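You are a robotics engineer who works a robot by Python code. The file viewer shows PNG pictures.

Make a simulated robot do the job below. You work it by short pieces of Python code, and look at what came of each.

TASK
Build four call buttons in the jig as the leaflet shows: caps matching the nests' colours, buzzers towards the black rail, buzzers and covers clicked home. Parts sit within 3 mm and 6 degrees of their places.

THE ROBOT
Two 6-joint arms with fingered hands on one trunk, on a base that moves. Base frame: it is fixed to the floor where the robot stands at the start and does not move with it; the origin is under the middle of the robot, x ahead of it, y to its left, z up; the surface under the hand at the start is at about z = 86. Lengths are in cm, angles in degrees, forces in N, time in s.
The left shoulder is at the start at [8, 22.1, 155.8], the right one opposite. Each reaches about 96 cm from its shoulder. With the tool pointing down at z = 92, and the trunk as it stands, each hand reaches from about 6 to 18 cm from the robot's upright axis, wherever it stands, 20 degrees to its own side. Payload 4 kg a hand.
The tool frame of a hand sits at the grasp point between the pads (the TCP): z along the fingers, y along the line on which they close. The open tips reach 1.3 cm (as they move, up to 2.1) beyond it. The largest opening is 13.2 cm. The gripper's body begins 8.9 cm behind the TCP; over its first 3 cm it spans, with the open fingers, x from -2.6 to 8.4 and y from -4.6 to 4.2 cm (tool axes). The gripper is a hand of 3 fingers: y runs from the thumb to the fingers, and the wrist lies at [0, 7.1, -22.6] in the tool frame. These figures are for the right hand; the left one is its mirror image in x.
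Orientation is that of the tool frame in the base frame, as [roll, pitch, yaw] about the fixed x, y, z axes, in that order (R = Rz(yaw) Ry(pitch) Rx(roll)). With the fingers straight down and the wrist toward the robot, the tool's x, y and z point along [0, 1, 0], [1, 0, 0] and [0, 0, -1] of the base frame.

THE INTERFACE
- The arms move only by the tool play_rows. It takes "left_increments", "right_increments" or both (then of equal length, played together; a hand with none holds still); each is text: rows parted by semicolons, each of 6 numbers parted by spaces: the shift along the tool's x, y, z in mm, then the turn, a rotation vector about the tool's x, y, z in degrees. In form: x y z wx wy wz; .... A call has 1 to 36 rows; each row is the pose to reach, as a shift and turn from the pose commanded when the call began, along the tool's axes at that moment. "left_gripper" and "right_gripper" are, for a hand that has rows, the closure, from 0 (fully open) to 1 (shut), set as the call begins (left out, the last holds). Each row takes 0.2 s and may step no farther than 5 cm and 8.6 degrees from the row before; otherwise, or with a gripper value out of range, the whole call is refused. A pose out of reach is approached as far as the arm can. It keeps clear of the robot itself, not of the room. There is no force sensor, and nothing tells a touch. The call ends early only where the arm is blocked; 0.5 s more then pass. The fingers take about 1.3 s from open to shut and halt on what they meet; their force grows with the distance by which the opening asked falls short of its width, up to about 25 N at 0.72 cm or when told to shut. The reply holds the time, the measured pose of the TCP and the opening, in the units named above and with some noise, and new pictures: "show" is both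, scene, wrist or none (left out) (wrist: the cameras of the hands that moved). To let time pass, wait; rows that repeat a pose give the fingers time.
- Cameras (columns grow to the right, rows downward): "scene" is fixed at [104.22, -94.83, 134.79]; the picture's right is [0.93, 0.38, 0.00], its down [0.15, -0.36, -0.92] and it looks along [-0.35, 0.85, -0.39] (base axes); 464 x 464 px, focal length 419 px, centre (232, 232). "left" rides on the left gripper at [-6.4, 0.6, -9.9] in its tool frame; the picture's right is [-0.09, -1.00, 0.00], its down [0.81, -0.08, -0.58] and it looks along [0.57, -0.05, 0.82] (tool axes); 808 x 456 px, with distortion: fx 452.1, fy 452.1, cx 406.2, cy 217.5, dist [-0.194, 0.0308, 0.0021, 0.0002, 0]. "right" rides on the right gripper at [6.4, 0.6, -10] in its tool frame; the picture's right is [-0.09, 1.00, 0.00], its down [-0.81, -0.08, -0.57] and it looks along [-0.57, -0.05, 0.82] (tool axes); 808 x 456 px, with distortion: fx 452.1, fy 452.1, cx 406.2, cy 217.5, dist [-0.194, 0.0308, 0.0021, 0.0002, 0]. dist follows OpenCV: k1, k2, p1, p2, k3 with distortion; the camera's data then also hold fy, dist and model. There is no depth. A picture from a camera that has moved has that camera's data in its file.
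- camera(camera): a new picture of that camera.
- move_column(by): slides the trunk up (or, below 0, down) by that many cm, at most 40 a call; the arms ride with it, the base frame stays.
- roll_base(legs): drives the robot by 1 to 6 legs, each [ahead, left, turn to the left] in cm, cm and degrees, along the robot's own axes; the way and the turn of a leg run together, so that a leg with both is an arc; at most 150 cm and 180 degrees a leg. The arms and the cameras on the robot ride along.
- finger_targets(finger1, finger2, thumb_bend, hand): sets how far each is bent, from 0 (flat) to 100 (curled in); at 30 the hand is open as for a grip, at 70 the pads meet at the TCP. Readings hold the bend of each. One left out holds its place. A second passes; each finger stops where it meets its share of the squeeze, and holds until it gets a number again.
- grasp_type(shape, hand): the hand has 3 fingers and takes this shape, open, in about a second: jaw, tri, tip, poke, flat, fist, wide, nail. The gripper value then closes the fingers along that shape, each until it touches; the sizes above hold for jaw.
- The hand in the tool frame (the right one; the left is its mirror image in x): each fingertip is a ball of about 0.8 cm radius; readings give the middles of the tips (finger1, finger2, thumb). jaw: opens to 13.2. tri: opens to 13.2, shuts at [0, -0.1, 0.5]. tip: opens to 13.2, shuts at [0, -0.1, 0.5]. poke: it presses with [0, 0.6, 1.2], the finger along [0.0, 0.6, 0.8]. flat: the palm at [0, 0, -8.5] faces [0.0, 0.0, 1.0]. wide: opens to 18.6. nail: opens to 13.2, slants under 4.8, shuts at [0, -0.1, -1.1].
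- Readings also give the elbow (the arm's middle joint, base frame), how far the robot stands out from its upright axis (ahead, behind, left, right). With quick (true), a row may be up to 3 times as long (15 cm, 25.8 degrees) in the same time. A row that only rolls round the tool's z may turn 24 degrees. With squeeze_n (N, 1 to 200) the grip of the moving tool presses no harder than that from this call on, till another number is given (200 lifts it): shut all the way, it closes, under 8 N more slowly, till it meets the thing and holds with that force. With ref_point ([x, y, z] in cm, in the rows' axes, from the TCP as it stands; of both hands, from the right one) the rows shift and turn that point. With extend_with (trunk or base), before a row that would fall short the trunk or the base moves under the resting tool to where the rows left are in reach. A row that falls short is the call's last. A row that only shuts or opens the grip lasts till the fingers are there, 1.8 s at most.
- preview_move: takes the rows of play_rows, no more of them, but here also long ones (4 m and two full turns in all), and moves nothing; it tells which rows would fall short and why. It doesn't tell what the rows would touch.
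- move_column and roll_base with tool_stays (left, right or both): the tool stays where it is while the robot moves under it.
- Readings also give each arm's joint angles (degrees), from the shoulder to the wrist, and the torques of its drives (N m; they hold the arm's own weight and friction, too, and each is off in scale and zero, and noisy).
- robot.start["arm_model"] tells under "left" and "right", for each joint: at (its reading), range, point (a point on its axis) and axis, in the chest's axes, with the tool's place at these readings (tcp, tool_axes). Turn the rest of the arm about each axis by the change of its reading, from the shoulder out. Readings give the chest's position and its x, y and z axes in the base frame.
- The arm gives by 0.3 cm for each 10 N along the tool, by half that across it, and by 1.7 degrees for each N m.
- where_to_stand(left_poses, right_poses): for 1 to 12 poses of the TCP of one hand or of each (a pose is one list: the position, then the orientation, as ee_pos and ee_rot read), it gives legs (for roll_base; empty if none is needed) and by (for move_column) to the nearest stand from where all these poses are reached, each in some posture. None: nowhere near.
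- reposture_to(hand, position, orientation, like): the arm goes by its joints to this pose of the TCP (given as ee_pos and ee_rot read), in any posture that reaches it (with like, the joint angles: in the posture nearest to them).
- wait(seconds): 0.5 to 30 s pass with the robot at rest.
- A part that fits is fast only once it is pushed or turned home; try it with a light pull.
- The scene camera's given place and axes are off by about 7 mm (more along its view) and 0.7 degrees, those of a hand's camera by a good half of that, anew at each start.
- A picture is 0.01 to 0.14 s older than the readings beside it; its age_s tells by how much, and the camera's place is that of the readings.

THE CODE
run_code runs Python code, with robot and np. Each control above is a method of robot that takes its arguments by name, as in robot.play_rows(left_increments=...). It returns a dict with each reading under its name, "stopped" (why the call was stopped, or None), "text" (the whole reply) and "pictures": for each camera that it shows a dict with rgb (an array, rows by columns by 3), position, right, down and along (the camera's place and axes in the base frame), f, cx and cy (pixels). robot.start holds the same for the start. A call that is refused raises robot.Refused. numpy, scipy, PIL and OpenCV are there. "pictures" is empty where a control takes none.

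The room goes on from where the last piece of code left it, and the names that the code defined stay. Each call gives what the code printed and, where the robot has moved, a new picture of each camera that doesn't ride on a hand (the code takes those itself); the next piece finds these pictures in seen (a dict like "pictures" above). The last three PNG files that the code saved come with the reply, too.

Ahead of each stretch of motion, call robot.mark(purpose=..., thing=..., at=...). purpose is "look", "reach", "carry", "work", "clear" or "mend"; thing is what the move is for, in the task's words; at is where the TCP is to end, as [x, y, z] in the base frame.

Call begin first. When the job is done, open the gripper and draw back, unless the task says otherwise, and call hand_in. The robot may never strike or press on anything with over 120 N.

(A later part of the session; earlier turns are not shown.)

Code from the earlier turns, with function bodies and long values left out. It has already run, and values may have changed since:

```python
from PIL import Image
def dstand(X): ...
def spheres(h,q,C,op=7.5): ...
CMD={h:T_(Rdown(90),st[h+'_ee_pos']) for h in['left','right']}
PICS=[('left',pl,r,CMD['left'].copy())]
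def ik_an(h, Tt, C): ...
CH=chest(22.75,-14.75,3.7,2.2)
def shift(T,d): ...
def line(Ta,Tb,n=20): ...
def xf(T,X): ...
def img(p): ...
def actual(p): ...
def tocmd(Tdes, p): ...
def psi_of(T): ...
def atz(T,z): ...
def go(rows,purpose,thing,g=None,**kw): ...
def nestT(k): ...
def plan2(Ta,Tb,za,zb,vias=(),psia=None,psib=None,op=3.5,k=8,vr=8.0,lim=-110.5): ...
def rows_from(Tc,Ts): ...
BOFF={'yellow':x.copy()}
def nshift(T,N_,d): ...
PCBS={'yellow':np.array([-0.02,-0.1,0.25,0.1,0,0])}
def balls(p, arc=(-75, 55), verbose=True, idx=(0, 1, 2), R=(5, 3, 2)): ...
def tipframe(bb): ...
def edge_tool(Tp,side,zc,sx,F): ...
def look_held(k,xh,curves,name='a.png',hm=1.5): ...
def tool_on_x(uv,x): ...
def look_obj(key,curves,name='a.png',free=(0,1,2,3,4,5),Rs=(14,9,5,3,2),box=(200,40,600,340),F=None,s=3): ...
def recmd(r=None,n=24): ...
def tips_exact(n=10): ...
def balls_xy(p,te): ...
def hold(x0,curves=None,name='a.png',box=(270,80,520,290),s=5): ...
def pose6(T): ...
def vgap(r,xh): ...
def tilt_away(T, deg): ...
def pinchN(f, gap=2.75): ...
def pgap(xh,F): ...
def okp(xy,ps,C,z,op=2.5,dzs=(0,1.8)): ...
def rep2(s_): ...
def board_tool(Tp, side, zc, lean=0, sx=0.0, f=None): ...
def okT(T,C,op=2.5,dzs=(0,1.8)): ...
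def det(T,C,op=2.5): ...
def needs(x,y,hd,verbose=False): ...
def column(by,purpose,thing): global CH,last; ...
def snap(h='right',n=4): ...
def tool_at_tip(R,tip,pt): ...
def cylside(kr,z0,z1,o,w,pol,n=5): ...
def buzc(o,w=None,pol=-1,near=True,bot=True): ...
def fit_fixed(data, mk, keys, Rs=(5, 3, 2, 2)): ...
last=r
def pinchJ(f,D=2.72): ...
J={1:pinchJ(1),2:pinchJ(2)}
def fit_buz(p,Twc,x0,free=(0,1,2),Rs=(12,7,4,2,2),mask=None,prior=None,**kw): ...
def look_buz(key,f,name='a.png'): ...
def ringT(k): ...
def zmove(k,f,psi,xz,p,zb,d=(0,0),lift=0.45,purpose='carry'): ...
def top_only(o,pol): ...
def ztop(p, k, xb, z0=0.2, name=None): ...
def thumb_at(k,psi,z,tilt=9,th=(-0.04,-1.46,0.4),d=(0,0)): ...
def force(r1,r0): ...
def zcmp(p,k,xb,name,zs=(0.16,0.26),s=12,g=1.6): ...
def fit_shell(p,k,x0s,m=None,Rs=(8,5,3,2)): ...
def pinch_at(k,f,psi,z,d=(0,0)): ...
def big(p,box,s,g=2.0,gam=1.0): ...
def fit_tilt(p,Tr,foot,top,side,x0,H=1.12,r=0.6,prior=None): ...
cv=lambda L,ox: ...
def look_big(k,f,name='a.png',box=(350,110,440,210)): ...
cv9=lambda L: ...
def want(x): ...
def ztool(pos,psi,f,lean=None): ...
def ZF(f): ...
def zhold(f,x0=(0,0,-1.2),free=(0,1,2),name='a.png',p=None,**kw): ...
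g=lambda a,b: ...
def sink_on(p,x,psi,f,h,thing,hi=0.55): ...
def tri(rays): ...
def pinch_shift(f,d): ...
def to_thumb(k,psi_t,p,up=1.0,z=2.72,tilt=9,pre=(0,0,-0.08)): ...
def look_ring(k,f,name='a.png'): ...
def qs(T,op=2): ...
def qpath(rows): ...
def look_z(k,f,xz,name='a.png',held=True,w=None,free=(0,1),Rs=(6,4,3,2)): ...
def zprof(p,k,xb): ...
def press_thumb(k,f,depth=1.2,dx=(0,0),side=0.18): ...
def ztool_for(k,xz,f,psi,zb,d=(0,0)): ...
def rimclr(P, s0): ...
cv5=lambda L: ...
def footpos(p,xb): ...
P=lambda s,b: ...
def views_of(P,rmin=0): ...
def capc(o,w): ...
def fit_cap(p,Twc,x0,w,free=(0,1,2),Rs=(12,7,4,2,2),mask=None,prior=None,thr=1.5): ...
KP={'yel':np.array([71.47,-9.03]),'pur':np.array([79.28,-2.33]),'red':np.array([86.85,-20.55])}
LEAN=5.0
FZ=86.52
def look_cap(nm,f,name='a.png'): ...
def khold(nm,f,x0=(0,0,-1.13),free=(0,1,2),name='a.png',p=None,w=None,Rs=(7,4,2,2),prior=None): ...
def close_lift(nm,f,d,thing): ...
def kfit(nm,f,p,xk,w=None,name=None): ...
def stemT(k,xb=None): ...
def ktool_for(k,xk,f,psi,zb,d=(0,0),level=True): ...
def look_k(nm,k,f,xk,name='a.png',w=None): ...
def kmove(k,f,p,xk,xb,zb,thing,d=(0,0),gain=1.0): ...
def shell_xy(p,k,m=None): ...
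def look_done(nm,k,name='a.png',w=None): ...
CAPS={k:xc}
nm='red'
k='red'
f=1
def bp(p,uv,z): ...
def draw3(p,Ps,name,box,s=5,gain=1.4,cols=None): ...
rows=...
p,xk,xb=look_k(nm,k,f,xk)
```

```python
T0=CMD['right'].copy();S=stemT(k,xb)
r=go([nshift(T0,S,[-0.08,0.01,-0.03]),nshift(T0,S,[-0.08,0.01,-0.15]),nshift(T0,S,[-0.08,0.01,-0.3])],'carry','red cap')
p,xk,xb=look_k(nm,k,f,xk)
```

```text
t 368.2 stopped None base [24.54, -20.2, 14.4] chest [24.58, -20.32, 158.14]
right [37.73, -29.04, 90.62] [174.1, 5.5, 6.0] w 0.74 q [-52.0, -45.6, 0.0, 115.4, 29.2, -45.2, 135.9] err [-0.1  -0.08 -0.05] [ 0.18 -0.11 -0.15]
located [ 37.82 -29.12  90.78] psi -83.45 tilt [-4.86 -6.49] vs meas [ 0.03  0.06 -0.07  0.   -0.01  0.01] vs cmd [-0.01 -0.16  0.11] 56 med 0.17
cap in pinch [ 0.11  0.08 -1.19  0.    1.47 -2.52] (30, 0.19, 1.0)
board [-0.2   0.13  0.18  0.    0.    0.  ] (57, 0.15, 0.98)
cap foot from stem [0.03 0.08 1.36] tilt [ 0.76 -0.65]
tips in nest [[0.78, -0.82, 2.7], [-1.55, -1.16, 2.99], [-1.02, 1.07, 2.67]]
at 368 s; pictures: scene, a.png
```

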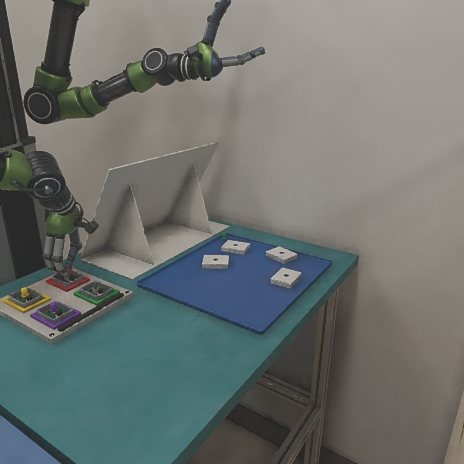

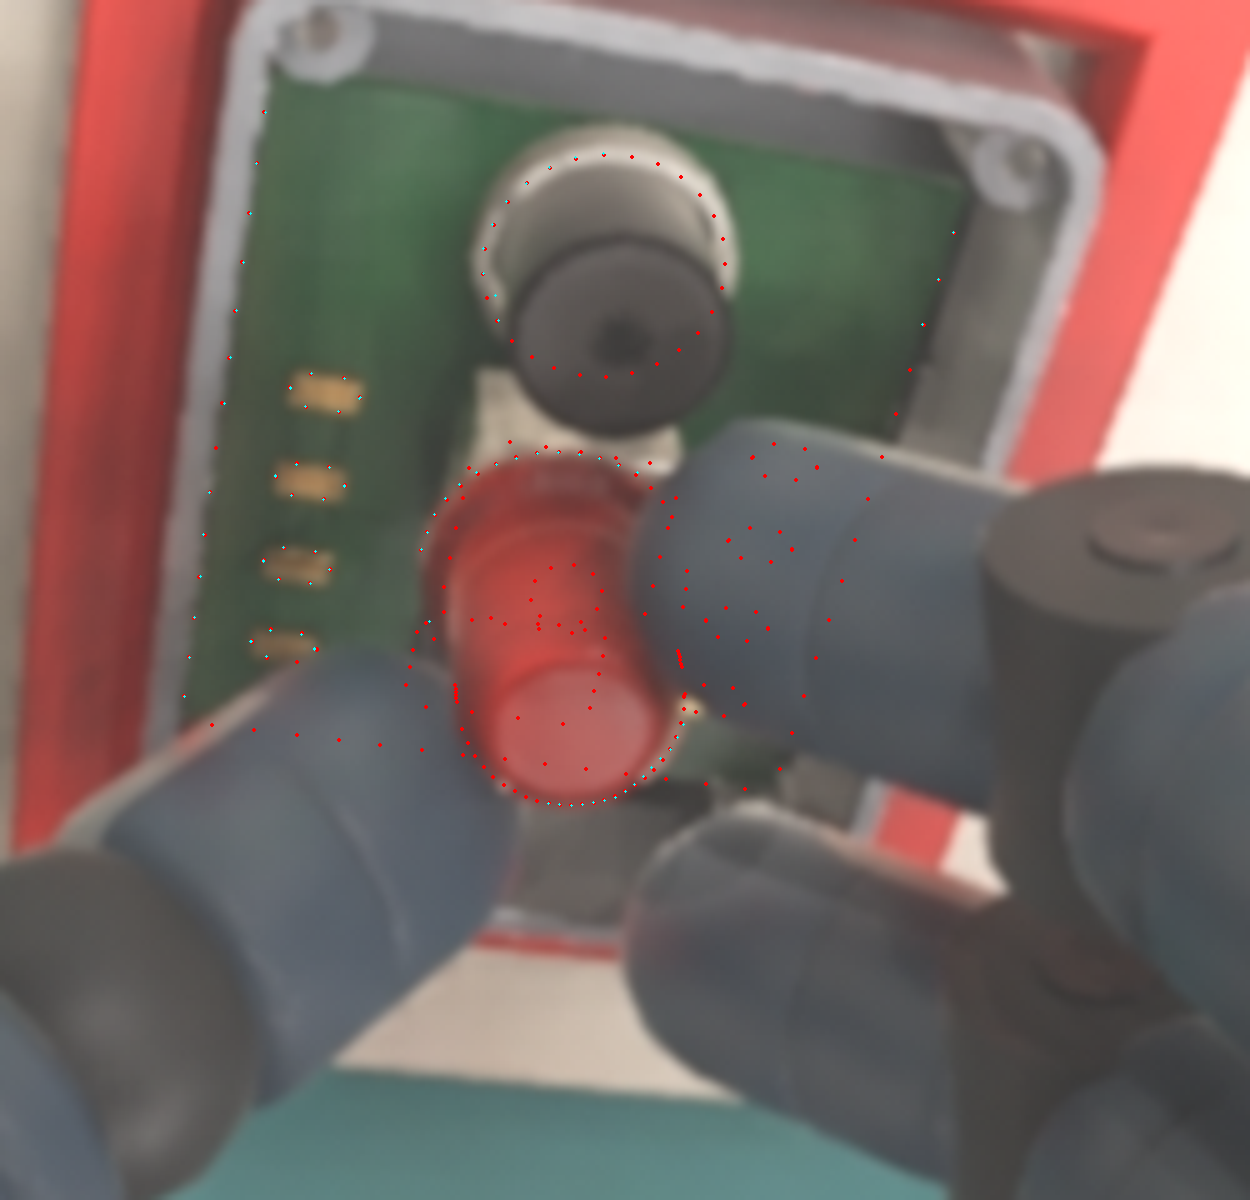

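```python
PCBS[k]=xb.copy();T0=CMD['right'].copy();S=nestT(k)
r=go([nshift(T0,S,[0.09,-0.06,-0.16]),nshift(T0,S,[0.18,-0.11,-0.3])],'carry','red cap')
p,xk,xb=look_k(nm,k,f,xk)
xs,_=shell_xy(p,k)
```

```text
t 368.9 stopped None base [24.54, -20.2, 14.4] chest [24.53, -20.31, 158.14]
right [37.99, -29.03, 90.48] [174.2, 5.5, 5.9] w 0.75 q [-49.7, -45.4, 0.0, 114.9, 30.4, -45.8, 133.0] err [0.01 0.08 0.11] [ 0.29 -0.12 -0.05]
located [ 38.06 -29.17  90.51] psi -83.50 tilt [-4.86 -6.4 ] vs meas [ 0.04  0.07  0.05 -0.   -0.01  0.01] vs cmd [ 0.08 -0.07  0.15] 58 med 0.17
cap in pinch [ 0.09  0.09 -1.19  0.    0.25 -6.17] (31, 0.16, 0.9)
board [-0.04  0.13  0.18 -0.08  0.    0.  ] (61, 0.16, 0.98)
cap foot from stem [0.1  0.07 1.09] tilt [-2.69 -2.42]
tips in nest [[1.03, -0.83, 2.43], [-1.3, -1.16, 2.73], [-0.75, 1.07, 2.55]]
shell [0.01 0.04 0.07 0.1  0.   0.  ] (58, 0.26, 0.93)
at 369 s; pictures: scene, a.png
```

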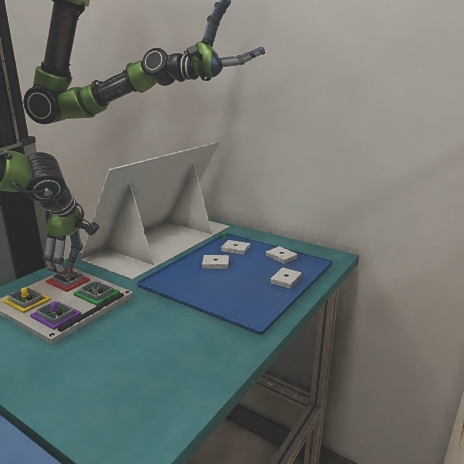

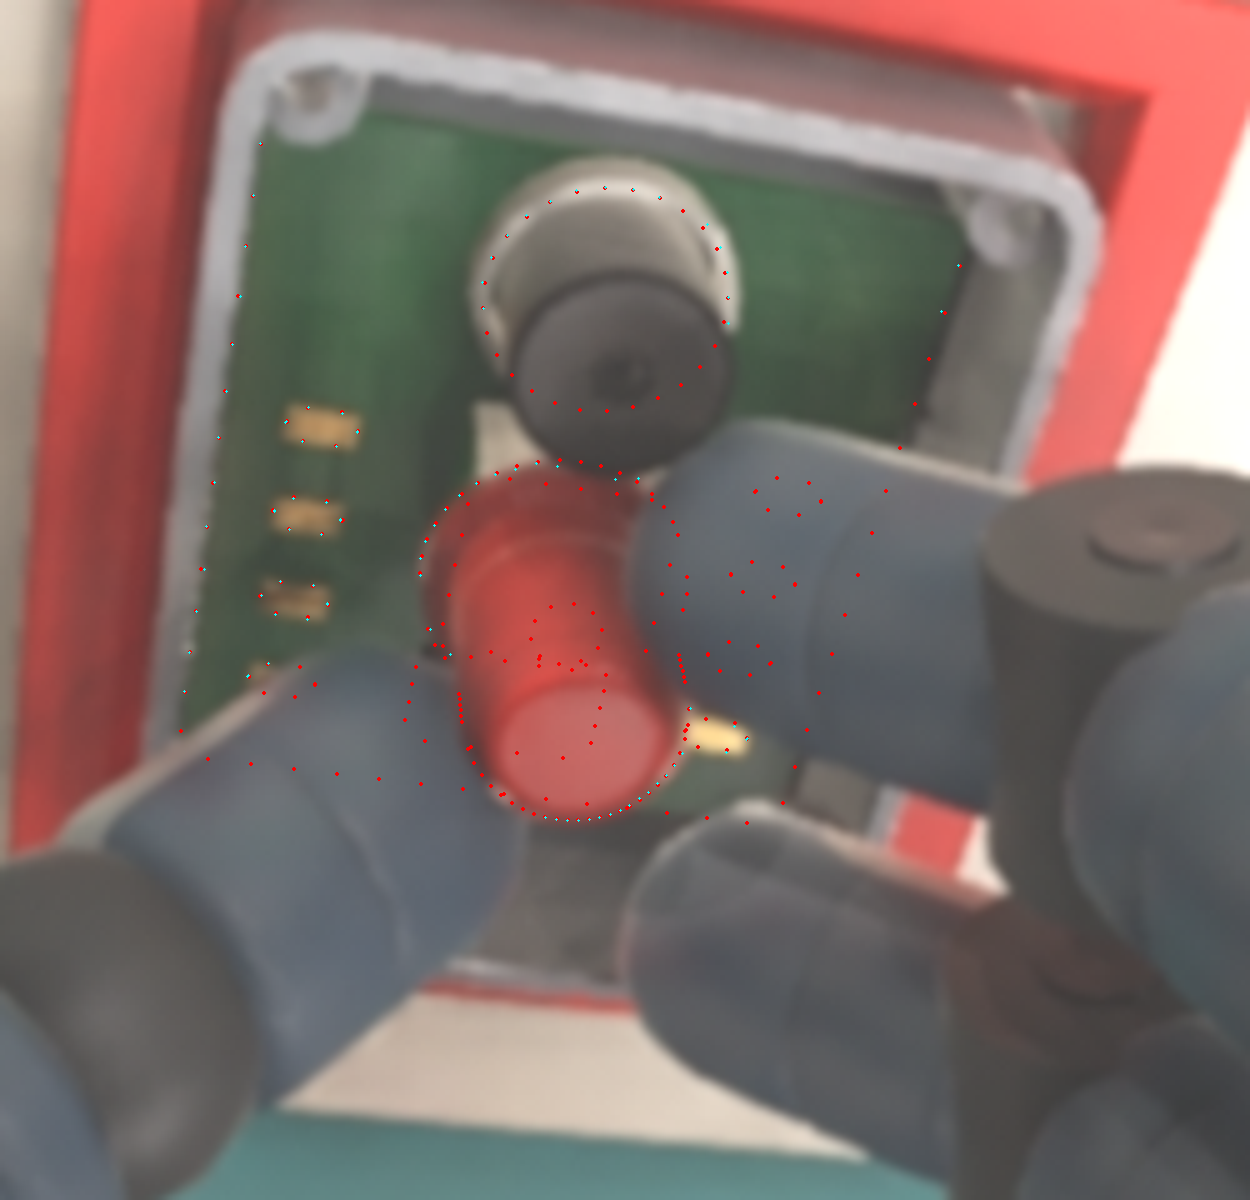

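```python
PCBS[k]=xb.copy()
T0=CMD['right'].copy()
r=go([T0,T0,shift(T0,[0,0,0.6]),shift(T0,[0,0,1.5]),shift(T0,[0,0,2.2])],'clear','red cap',g=0.885,squeeze_n=12)
p,xb,xs,xc=look_done(nm,k)
```

```text
t 371.1 stopped None base [24.54, -20.2, 14.4] chest [24.58, -20.32, 158.14]
right [37.95, -29.05, 92.66] [174.1, 5.6, 6.0] w 1.58 q [-49.6, -46.8, 0.0, 119.2, 29.1, -48.5, 134.9] err [-0.03  0.06  0.09] [ 0.18 -0.21 -0.16]
located [ 38.1  -29.16  92.68] psi -83.45 tilt [-4.93 -6.42] vs meas [ 0.11  0.11  0.03  0.    0.   -0.02] vs cmd [ 0.12 -0.06  0.11] 56 med 0.17
board [-0.04  0.13  0.18 -0.07  0.    0.  ] (101, 0.15, 0.97)
shell [-0.01  0.05  0.07 -0.01  0.    0.  ] (87, 0.22, 0.95)
cap on stem (z fixed) [ 0.04  0.04  1.03  0.    2.5  -1.75] (62, 0.31, 0.87)
   z free [0.08 0.06 1.11] (62, 0.26, 0.84)
at 371 s; pictures: scene, a.png
```

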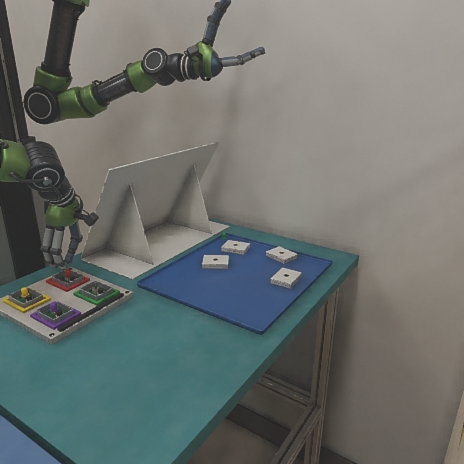

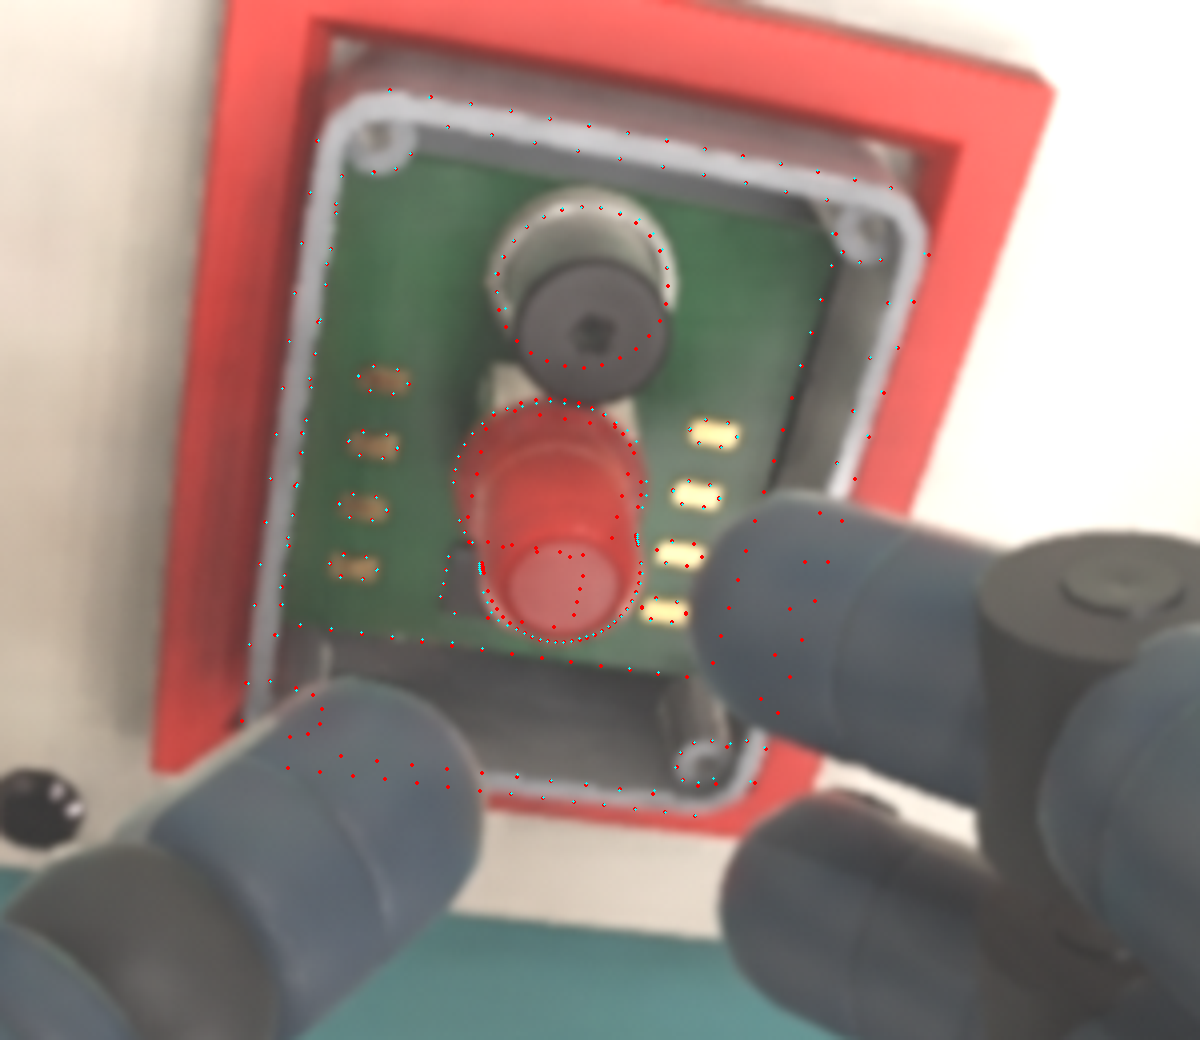

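```python
PCBS[k]=xb.copy();BOFF[k]=xs.copy();CAPS[k]=xc.copy()
vs=views_of([*KP['grn'],87.3]);print(vs)
ims=[]
for d_,i,u in vs[:6]:
    b=(int(u[0]-70),int(u[1]-60),int(u[0]+70),int(u[1]+60))
    t=np.linspace(0,2*np.pi,20);C=np.c_[KP['grn'][0]+.75*np.cos(t),KP['grn'][1]+.75*np.sin(t),0*t+FZ]
    ims.append(draw3(PICS[i][1],[C],None,b,s=4))
W=Image.new('RGB',(560*3,480*2))
for j,im in enumerate(ims):W.paste(im,(560*(j%3),480*(j//3)))
W.save('a.png')
```

```text
[(24.4, 159, array([406.74, 394.96])), (24.4, 162, array([407.8 , 396.61])), (41.2, 80, array([ 88.1 , 344.95]))]
at 371 s; pictures: a.png
```

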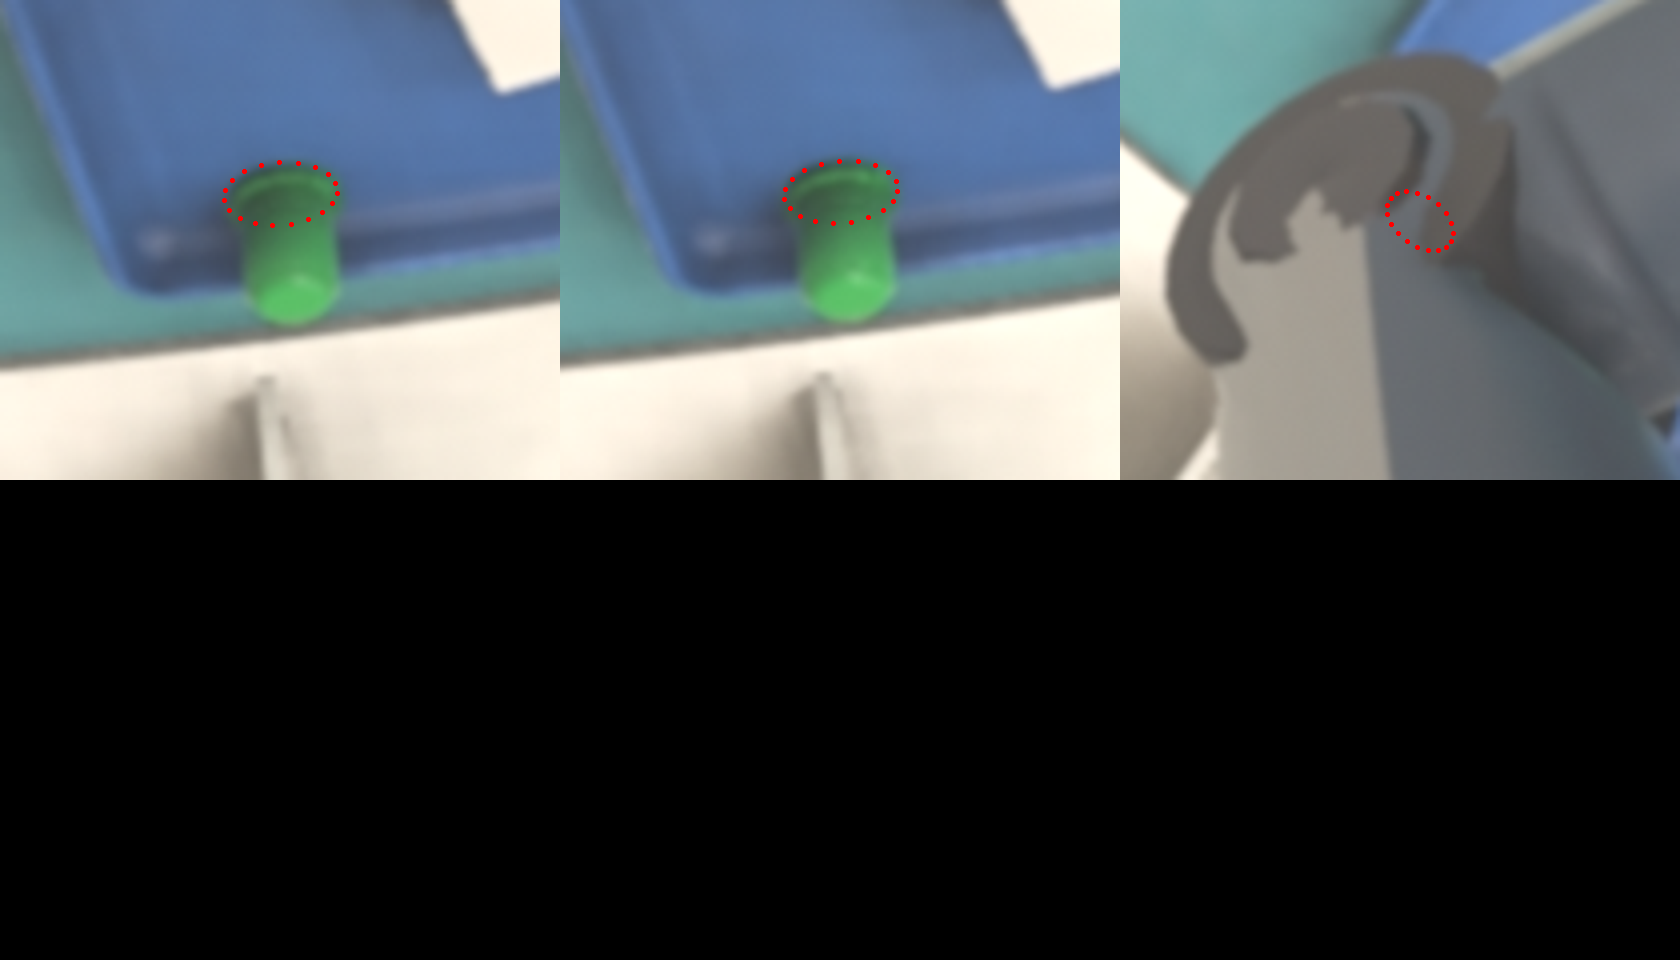

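```python
q=PICS[159][1]
ra=bp(q,[(378.5,405.2),(436,399),(473.5,393)],87.35);rb=bp(q,[(343,341.5),(366,400)],87.35);print(ra,rb)
na=np.array([np.cos(np.radians(-12.09)),np.sin(np.radians(-12.09))]);nb=np.array([-na[1],na[0]])
g_=KP['grn'];print('u rim',(ra[:,:2]-g_)@na,'v rim',(rb[:,:2]-g_)@nb)
du=((ra[:,:2]-g_)@na).mean();dv=((rb[:,:2]-g_)@nb).mean()
TO=np.array([[1.18,1.7,.54],[-1.21,1.61,.53],[-.04,-1.74,.4]]);TC=np.array([[1.15,1.12,.53],[-1.19,.76,.48],[0,-1.21,.38]])
for f_ in(1,2):
  for ps in range(-150,-20,10):
    T=ztool([*g_,FZ+1.17],ps,f_,6);o=[]
    for TT in(TO,TC if f_==1 else TC[[1,0,2]]*[-1,1,1]):
        tp=xf(T,TT);a=(tp[:,:2]-g_)@na-du;b=dv-(tp[:,:2]-g_)@nb;dz=tp[:,2]-87.35
        cl=np.minimum(np.where(a>0,np.hypot(a,dz),dz),np.where(b>0,np.hypot(b,dz),dz))-0.8;o.append(cl.round(2))
    print(f_,ps,o,qs(T),'|',qs(atz(T,T[2,3]+3)))
```

```text
[[60.83 11.97 87.35]
 [60.07  9.02 87.35]
 [59.71  7.07 87.35]] [[66.51 11.34 87.35]
 [61.59 12.36 87.35]]
u rim [-0.58 -0.71 -0.65] v rim [2.16 2.13]
1 -150 [array([-0.46, -0.28, -0.18]), array([-0.44, -0.3 ,  0.19])] m 15 c-2.0 J1  -53 J2   25 J6  -43 J7 -127 | m 18 c-1.8 J1  -53 J2   22 J6  -49 J7 -131
1 -140 [array([-0.45, -0.28, -0.29]), array([-0.29, -0.3 ,  0.13])] m 15 c-1.3 J1  -52 J2   24 J6  -39 J7 -142 | m 18 c-1.0 J1  -52 J2   22 J6  -46 J7 -145
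1 -130 [array([-0.29, -0.28, -0.35]), array([-0.1 , -0.3 , -0.01])] m 14 c-0.5 J1  -51 J2   24 J6  -37 J7 -158 | m 12 c-0.1 J1  -51 J2   21 J6  -44 J7 -160
1 -120 [array([-0.02, -0.28, -0.36]), array([ 0.11, -0.3 , -0.21])] m -4 c 0.5 J1  -50 J2   24 J6  -36 J7 -176 | m -4 c 0.9 J1  -50 J2   21 J6  -43 J7 -176
1 -110 [array([ 0.28, -0.28, -0.4 ]), array([ 0.31, -0.3 , -0.37])] m  5 c 1.6 J1  -49 J2   25 J6  -37 J7  167 | m  3 c 2.0 J1  -49 J2   22 J6  -44 J7  169
1 -100 [array([ 0.57, -0.28, -0.52]), array([ 0.51, -0.3 , -0.45])] m 14 c 2.7 J1  -48 J2   26 J6  -40 J7  150 | m 18 c 2.8 J1  -48 J2   23 J6  -46 J7  154
1 -90 [array([ 0.85, -0.28, -0.52]), array([ 0.7 , -0.3 , -0.45])] m 14 c 2.9 J1  -47 J2   27 J6  -43 J7  136 | m 17 c 3.2 J1  -47 J2   24 J6  -50 J7  141
1 -80 [array([ 1.11, -0.28, -0.52]), array([ 0.86, -0.3 , -0.45])] m 12 c 2.7 J1  -46 J2   29 J6  -47 J7  123 | m 16 c 3.0 J1  -46 J2   26 J6  -54 J7  128
1 -70 [array([ 1.32, -0.28, -0.52]), array([ 0.99, -0.3 , -0.45])] m 11 c 2.6 J1  -46 J2   31 J6  -52 J7  111 | m 15 c 2.8 J1  -46 J2   27 J6  -58 J7  117
1 -60 [array([ 1.5 , -0.12, -0.52]), array([ 1.08, -0.3 , -0.45])] m  9 c 2.2 J1  -45 J2   35 J6  -56 J7  100 | m 14 c 2.5 J1  -45 J2   30 J6  -63 J7  107
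1 -50 [array([ 1.62,  0.21, -0.52]), array([ 1.14, -0.26, -0.45])] m  6 c 1.7 J1  -45 J2   40 J6  -58 J7   88 | m 12 c 2.0 J1  -45 J2   32 J6  -68 J7   97
1 -40 [array([ 1.63,  0.58, -0.52]), array([ 1.17, -0.07, -0.45])] none | m 11 c 1.5 J1  -45 J2   35 J6  -71 J7   88
1 -30 [array([ 1.31,  0.95, -0.52]), array([ 1.15,  0.2 , -0.45])] none | m  8 c 1.2 J1  -45 J2   39 J6  -74 J7   78
2 -150 [array([-0.02, -0.45,  0.67]), array([ 0.58, -0.49,  1.06])] m 13 c-3.4 J1  -55 J2   29 J6  -47 J7 -124 | m 16 c-3.2 J1  -55 J2   25 J6  -54 J7 -129
2 -140 [array([ 0.34, -0.45,  0.4 ]), array([ 0.88, -0.49,  0.84])] m 14 c-3.0 J1  -54 J2   27 J6  -43 J7 -137 | m 17 c-2.8 J1  -54 J2   24 J6  -50 J7 -141
2 -130 [array([ 0.73, -0.45,  0.16]), array([ 1.16, -0.49,  0.64])] m 14 c-2.5 J1  -53 J2   26 J6  -40 J7 -151 | m 17 c-2.2 J1  -53 J2   23 J6  -46 J7 -155
2 -120 [array([ 1.11, -0.45, -0.04]), array([ 1.4 , -0.49,  0.46])] m  5 c-1.8 J1  -52 J2   25 J6  -37 J7 -167 | m  3 c-1.4 J1  -52 J2   22 J6  -44 J7 -169
2 -110 [array([ 1.47, -0.45, -0.2 ]), array([ 1.6 , -0.49,  0.32])] m -3 c-1.0 J1  -51 J2   24 J6  -36 J7  175 | m -3 c-0.5 J1  -51 J2   21 J6  -43 J7  175
2 -100 [array([ 1.78, -0.43, -0.3 ]), array([ 1.75, -0.44,  0.2 ])] m 14 c 0.1 J1  -50 J2   24 J6  -37 J7  158 | m 13 c 0.5 J1  -50 J2   21 J6  -44 J7  159
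2 -90 [array([ 2.03, -0.24, -0.35]), array([ 1.78, -0.3 ,  0.12])] m 15 c 1.2 J1  -49 J2   24 J6  -39 J7  141 | m 18 c 1.7 J1  -49 J2   22 J6  -46 J7  144
2 -80 [array([ 2.22,  0.01, -0.36]), array([ 1.44, -0.12,  0.07])] m 15 c 2.1 J1  -48 J2   25 J6  -43 J7  126 | m 18 c 2.4 J1  -48 J2   22 J6  -49 J7  130
2 -70 [array([ 1.9 ,  0.29, -0.42]), array([ 1.11,  0.09, -0.14])] m 14 c 2.0 J1  -47 J2   26 J6  -47 J7  113 | m 17 c 2.3 J1  -47 J2   23 J6  -53 J7  118
2 -60 [array([ 1.47,  0.57, -0.52]), array([ 0.79,  0.29, -0.32])] m 13 c 1.9 J1  -46 J2   28 J6  -52 J7  101 | m 17 c 2.2 J1  -46 J2   25 J6  -58 J7  106
2 -50 [array([ 1.05,  0.83, -0.52]), array([ 0.49,  0.48, -0.43])] m 12 c 1.8 J1  -46 J2   30 J6  -57 J7   90 | m 16 c 2.0 J1  -46 J2   26 J6  -63 J7   96
2 -40 [array([ 0.65,  1.06, -0.52]), array([ 0.23,  0.66, -0.45])] m 10 c 1.3 J1  -45 J2   33 J6  -61 J7   80 | m 15 c 1.6 J1  -45 J2   28 J6  -68 J7   86
2 -30 [array([ 0.28,  1.26, -0.52]), array([ 0.02,  0.82, -0.45])] m  8 c 1.0 J1  -45 J2   37 J6  -65 J7   70 | m 13 c 1.3 J1  -45 J2   31 J6  -73 J7   77
at 371 s; pictures: none, as the robot has not moved
```

```python
nm='grn';k='green';f=2;psp=-76
print(J[2],ZF(2),LEAN)
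Tb=ztool([*KP[nm],89.8],psp,f);print(qs(Tb),psi_of(Tb))
for ps in range(-110,-50,8):print(ps,qs(ktool_for(k,np.array([0,0,-1.35,0,0,0]),f,ps,2.3)),'|',qs(ktool_for(k,np.array([0,0,-1.35,0,0,0]),f,ps,1.0)))
rows,ok=plan2(CMD['right'],Tb,92.7,91.8,vias=[(48,-29.5,92.8,-84),(57,-25,92.8,-82),(62,-12,92.6,-79),(63,2,92.3,-77)],psia=-84,psib=psp,op=2.0,lim=-109)
print(ok,len(rows));print([ (np.round(T[:3,3],1).tolist(),round(psi_of(T))) for T in rows])
print([qs(T) for T in rows])
print(robot.preview_move(right_increments=rows_from(CMD['right'],rows))['text'][:300])
```

```text
[[ 0.9  -0.44  0.02 -0.64]
 [ 0.44  0.9  -0.04 -0.03]
 [-0.    0.04  1.    0.44]
 [ 0.    0.    0.    1.  ]] [[ 0.9   0.44  0.06 -0.64]
 [ 0.44 -0.9   0.08 -0.03]
 [ 0.09 -0.04 -1.    0.44]
 [ 0.    0.    0.    1.  ]] 5.0
m 17 c 2.5 J1  -47 J2   24 J6  -49 J7  123 -76.25767788712163
-110 m 23 c 5.2 J1  -11 J2  -43 J6  -48 J7  120 | m 23 c 5.2 J1  -11 J2  -43 J6  -47 J7  118
-102 m 23 c 4.8 J1   -8 J2  -43 J6  -55 J7  108 | m 24 c 4.8 J1   -8 J2  -42 J6  -53 J7  107
-94 m 21 c 4.5 J1   -5 J2  -42 J6  -61 J7   98 | m 21 c 4.5 J1   -5 J2  -41 J6  -60 J7   97
-86 m 19 c 4.4 J1   -3 J2  -41 J6  -67 J7   90 | m 19 c 4.3 J1   -3 J2  -40 J6  -66 J7   89
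-78 m 18 c 4.4 J1   -2 J2  -40 J6  -73 J7   83 | m 18 c 4.4 J1   -2 J2  -39 J6  -72 J7   82
-70 m 18 c 4.5 J1   -2 J2  -39 J6  -79 J7   77 | m 18 c 4.5 J1   -2 J2  -38 J6  -77 J7   76
-62 m 18 c 4.8 J1   -2 J2  -38 J6  -84 J7   71 | m 18 c 4.8 J1   -2 J2  -37 J6  -82 J7   70
-54 m 18 c 5.2 J1   -2 J2  -36 J6  -89 J7   65 | m 18 c 5.2 J1   -2 J2  -36 J6  -87 J7   64
rows 17 joint margin 16.6 stand clear 2.0 max dq [14.  6.  0.  7.  3.  9. 13.] tilt 8 
 low z [91.3 91.3 91.4 91.4 91.4 91.4 91.4 91.4 91.3 91.2 91.1 91.1 91.  90.8 90.6 89.8 88.9] 
 q end [-47.  24.   0.  52.  28. -49. 123.]
True 17
[([38.8, -29.2, 92.7], -84), ([41.3, -29.4, 92.7], -84), ([44.9, -29.5, 92.8], -84), ([49.0, -29.3, 92.8], -84), ([52.9, -28.0, 92.8], -83), ([56.2, -25.7, 92.8], -82), ([58.7, -22.5, 92.8], -81), ([60.3, -18.8, 92.7], -80), ([61.5, -14.9, 92.7], -80), ([62.1, -10.8, 92.6], -79), ([62.6, -6.8, 92.5], -78), ([62.9, -2.7, 92.4], -78), ([63.0, 1.3, 92.3], -77), ([62.7, 5.4, 92.1], -77), ([62.1, 8.5, 91.9], -76), ([61.7, 10.4, 91.1], -76), ([61.7, 10.5, 90.3], -76)]
['m 20 c 3.7 J1  -44 J2  -46 J6  -52 J7  129', 'm 22 c 3.4 J1  -30 J2  -44 J6  -60 J7  116', 'm 26 c 2.7 J1  -17 J2  -40 J6  -69 J7  106', 'm 25 c 2.7 J1   -9 J2  -35 J6  -75 J7  101', 'm 24 c 4.6 J1   -8 J2  -30 J6  -78 J7  101', 'm 26 c 6.1 J1  -10 J2  -24 J6  -79 J7  103', 'm 30 c 7.6 J1  -14 J2  -19 J6  -77 J7  106', 'm 33 c 8.3 J1  -19 J2  -14 J6  -76 J7  110', 'm 32 c 7.4 J1  -24 J2   -9 J6  -73 J7  113', 'm 30 c 5.9 J1  -29 J2   -5 J6  -71 J7  116', 'm 29 c 4.0 J1  -33 J2    0 J6  -68 J7  119', 'm 27 c 2.9 J1  -36 J2    5 J6  -65 J7  121', 'm 24 c 2.0 J1  -40 J2   10 J6  -62 J7  122', 'm 22 c 2.3 J1  -43 J2   15 J6  -58 J7  124', 'm 20 c 2.7 J1  -46 J2   20 J6  -55 J7  125', 'm 17 c 2.6 J1  -47 J2   23 J6  -51 J7  124',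 'm 17 c 2.5 J1  -47 J2   24 J6  -49 J7  123']
every row is in reach
right fingertips at the last pose, as now bent (base frame): [[63.2, 9.2, 90.0], [60.9, 8.7, 89.8], [61.3, 12.0, 89.8]]
at 371 s; pictures: scene
```

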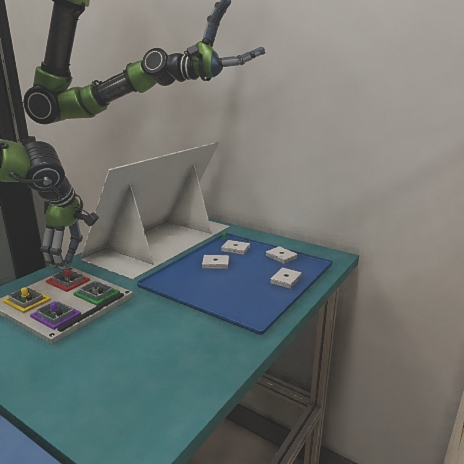

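```python
rows,ok=plan2(CMD['right'],Tb,92.7,91.8,vias=[(48,-30,92.8,-84),(57,-25.5,92.8,-82),(63,-12,92.6,-79),(64.3,2,92.4,-77)],psia=-84,psib=psp,op=2.0,lim=-109)
for T in (rows[12],Tb,atz(Tb,88.4)):
    q=ik_an('right',T,CH);s=spheres('right',q,CH,2);d=dstand(s[:,:3])-s[:,3];o=np.argsort(d)[:4];print([(i,s[i].round(1).tolist(),round(d[i],1)) for i in o])
```

```text
rows 17 joint margin 16.6 stand clear 2.5 max dq [15.  6.  0.  7.  3.  9. 14.] tilt 8 
 low z [91.3 91.3 91.4 91.4 91.4 91.4 91.4 91.3 91.3 91.2 91.2 91.1 91.1 90.9 90.6 89.8 88.9] 
 q end [-47.  24.   0.  52.  28. -49. 123.]
[(np.int64(9), [50.8, -22.5, 117.4, 4.7], np.float64(2.6)), (np.int64(10), [52.8, -19.9, 117.2, 4.3], np.float64(3.8)), (np.int64(8), [47.6, -26.7, 119.8, 5.2], np.float64(4.5)), (np.int64(11), [54.7, -17.2, 116.9, 3.4], np.float64(5.7))]
[(np.int64(21), [60.8, 11.1, 102.2, 4.6], np.float64(2.5)), (np.int64(9), [51.0, -15.0, 119.0, 4.7], np.float64(2.9)), (np.int64(10), [52.5, -12.2, 118.2, 4.3], np.float64(3.1)), (np.int64(16), [59.5, 6.4, 114.6, 4.6], np.float64(3.4))]
[(np.int64(21), [60.8, 11.1, 100.3, 4.6], np.float64(2.3)), (np.int64(9), [51.2, -14.5, 118.9, 4.7], np.float64(2.8)), (np.int64(10), [52.7, -11.8, 117.8, 4.3], np.float64(2.9)), (np.int64(16), [59.6, 6.5, 112.7, 4.6], np.float64(3.2))]
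at 371 s; pictures: none, as the robot has not moved
```

```python
r=go(rows,'reach','green cap',g=0.885,squeeze_n=12)
pz,x,x3=look_cap(nm,f)
Image.fromarray(np.clip(img(pz)*1.2,0,255).astype(np.uint8)).save('b.png');print(last['right_fingertips'])
```

```text
t 375.8 stopped None base [24.54, -20.2, 14.4] chest [24.65, -20.03, 158.08]
right [61.89, 10.43, 90.43] [175.4, -3.2, 13.8] w 1.59 q [-47.1, 23.0, 0.0, 53.7, 27.5, -50.4, 124.0] err [ 0.23 -0.02  0.15] [-0.23 -0.24  0.19]
floor fixed [60.95 10.2  86.52] (60, 0.26, 0.98) free [60.99 10.21 86.61] (60, 0.22, 0.97)
 pinch [0.38 0.07 3.45]
[[1.24, 1.48, 0.49], [-1.2, 1.55, 0.56], [-0.03, -1.61, 0.41]]
at 376 s; pictures: scene, a.png, b.png
```

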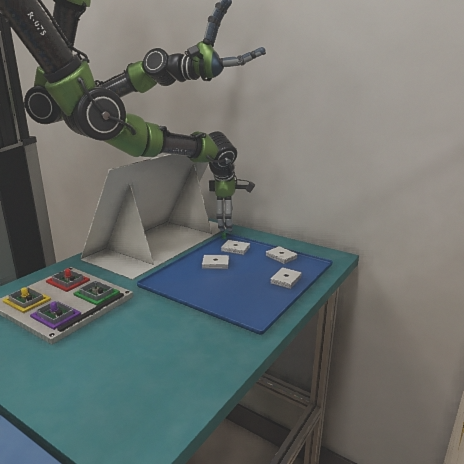

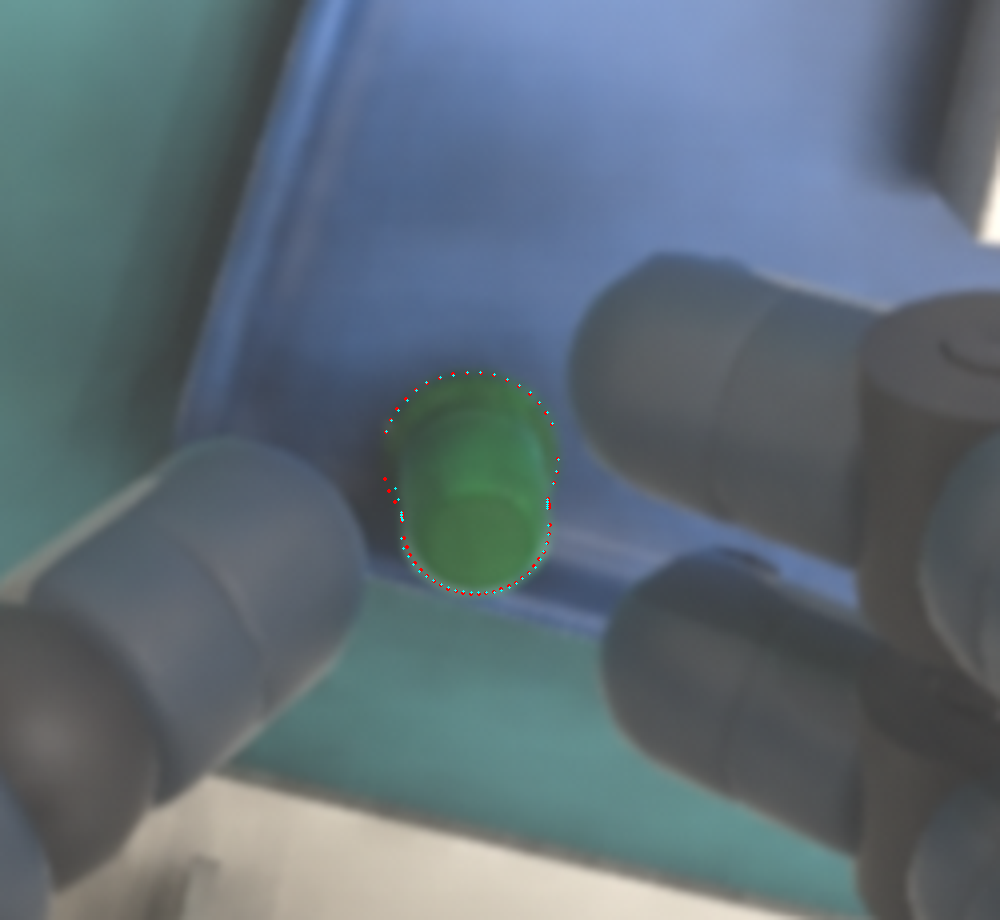

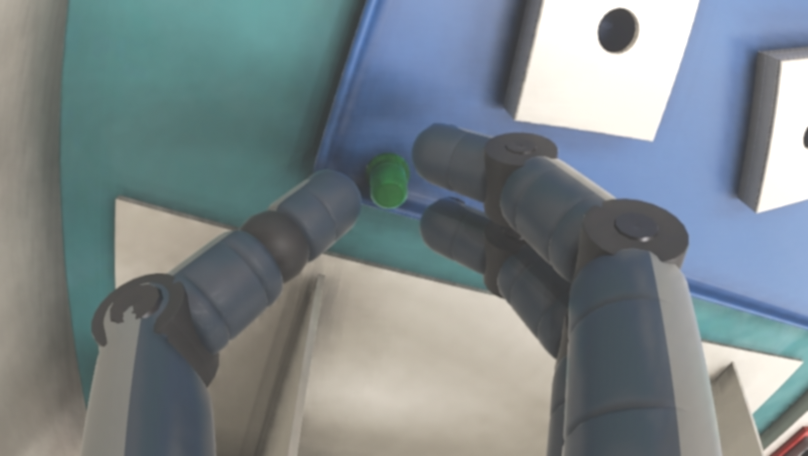

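```python
KP[nm]=x[:2].copy();g_=KP[nm]
ra=bp(pz,[(362.5,201.5),(410,212.5),(420,215),(695,283),(800,315)],87.35);rb=bp(pz,[(358,62.5),(341,110),(325.5,160)],87.35)
print('u rim',(ra[:,:2]-g_)@na,'v rim',(rb[:,:2]-g_)@nb)
du=((ra[:3,:2]-g_)@na).mean();dv=((rb[:,:2]-g_)@nb).mean()
La=np.array([[*(g_+du*na+t*nb),87.35] for t in np.linspace(-5,dv,25)]);Lb=np.array([[*(g_+dv*nb+t*na),87.35] for t in np.linspace(du,6,25)])
draw3(pz,[La,La-[0,0,.83],Lb,Lb-[0,0,.83]],'a.png',(290,80,470,260),s=6)
TO=np.array(last['right_fingertips']);TC2=np.array([[1.19,.76,.48],[-1.15,1.12,.53],[0,-1.21,.38]])
for h in(1.2,1.35):
 for ps in (-84,-80,-76,-72,-68):
    T=ztool([*g_,FZ+h],ps,2);o=[]
    for TT in(TO,TC2):
        tp=xf(T,TT);a=(tp[:,:2]-g_)@na-du;b=dv-(tp[:,:2]-g_)@nb;dz=tp[:,2]-87.35
        o.append('f2 %.2f th_near %.2f th_side %.2f'%(np.hypot(a,dz)[1]-.8,np.hypot(a,dz)[2]-.8,np.hypot(b,dz)[2]-.8))
    print(h,ps,o)
```

```text
u rim [-0.91 -0.82 -0.81 -0.29 -0.22] v rim [2.16 2.2  2.19]
1.2 -84 ['f2 0.07 th_near 0.19 th_side -0.21', 'f2 -0.00 th_near 0.35 th_side 0.14']
1.2 -80 ['f2 0.18 th_near 0.08 th_side -0.22', 'f2 0.08 th_near 0.26 th_side 0.13']
1.2 -76 ['f2 0.29 th_near -0.03 th_side -0.21', 'f2 0.16 th_near 0.18 th_side 0.12']
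1.2 -72 ['f2 0.40 th_near -0.13 th_side -0.20', 'f2 0.24 th_near 0.09 th_side 0.12']
1.2 -68 ['f2 0.51 th_near -0.23 th_side -0.18', 'f2 0.32 th_near 0.01 th_side 0.13']
1.35 -84 ['f2 0.14 th_near 0.25 th_side -0.12', 'f2 0.07 th_near 0.41 th_side 0.21']
1.35 -80 ['f2 0.24 th_near 0.14 th_side -0.12', 'f2 0.14 th_near 0.33 th_side 0.20']
1.35 -76 ['f2 0.35 th_near 0.04 th_side -0.12', 'f2 0.22 th_near 0.25 th_side 0.19']
1.35 -72 ['f2 0.45 th_near -0.05 th_side -0.11', 'f2 0.30 th_near 0.17 th_side 0.19']
1.35 -68 ['f2 0.56 th_near -0.14 th_side -0.09', 'f2 0.38 th_near 0.09 th_side 0.20']
at 376 s; pictures: a.png
```

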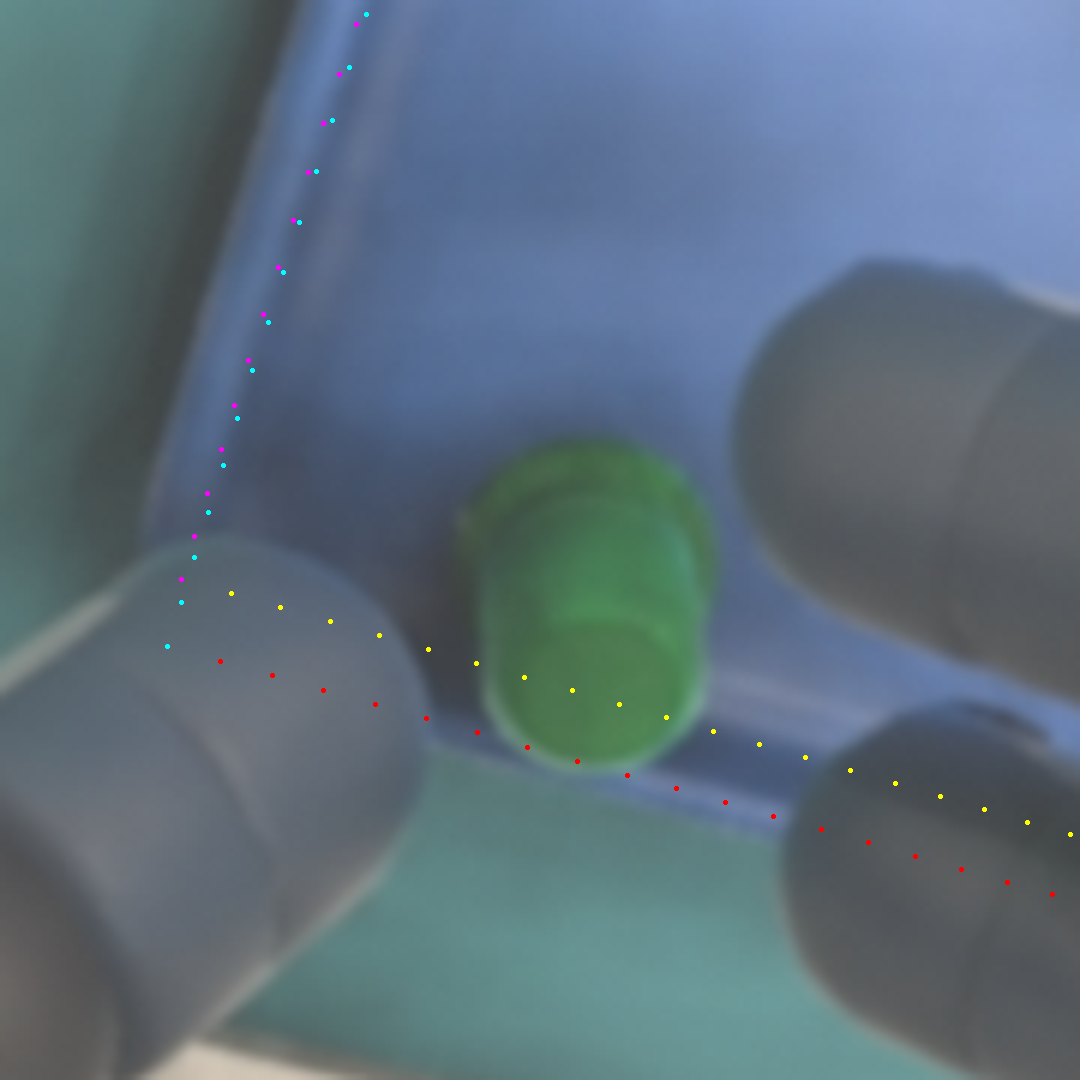

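```python
psp=-78
Tc=tocmd(ztool([*(g_-0.08*nb+0.04*na),FZ+2.0],psp,f),pz);T0=CMD['right'].copy()
L_=line(T0,Tc,11);rows=[atz(L_[5],T0[2,3]+0.35*(Tc[2,3]-T0[2,3])),atz(L_[9],T0[2,3]+0.75*(Tc[2,3]-T0[2,3])),Tc]
r=go(rows,'reach','green cap',g=0.905)
pz,x,x3=look_cap(nm,f)
def rimclear(p,c,h=1.3):
    tp=xf(actual(p),np.array(p['r']['right_fingertips']));dzz=(actual(p)@J[f])[2,3]-(FZ+h);tp[:,2]-=dzz
    a=(tp[:,:2]-c)@na-du;b=dv-(tp[:,:2]-c)@nb;dz=tp[:,2]-87.35
    print('at h',h,'f2 near %.2f th near %.2f th side %.2f'%(np.hypot(a,dz)[1]-.8,np.hypot(a,dz)[2]-.8,np.hypot(b,dz)[2]-.8),'gaps to cap',(np.linalg.norm(tp[:,:2]-c,axis=1)-1.36).round(2))
rimclear(pz,x[:2]);print(last['right_fingertips'])
```

```text
t 376.9 stopped None base [24.54, -20.2, 14.4] chest [24.65, -20.02, 158.08]
right [61.38, 10.37, 88.93] [175.5, -3.4, 12.2] w 1.23 q [-47.8, 23.2, 0.0, 50.7, 27.3, -46.8, 124.9] err [0.07 0.09 0.1 ] [-0.3  -0.28  0.01]
floor fixed [60.93 10.2  86.52] (46, 0.27, 0.91) free [60.91 10.19 86.49] (46, 0.21, 0.91)
 pinch [-0.03 -0.04  1.93]
at h 1.3 f2 near 0.17 th near 0.13 th side 0.06 gaps to cap [0.89 0.14 0.07]
[[1.21, 1.27, 0.54], [-1.19, 1.31, 0.56], [-0.03, -1.37, 0.43]]
at 377 s; pictures: scene, a.png
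```

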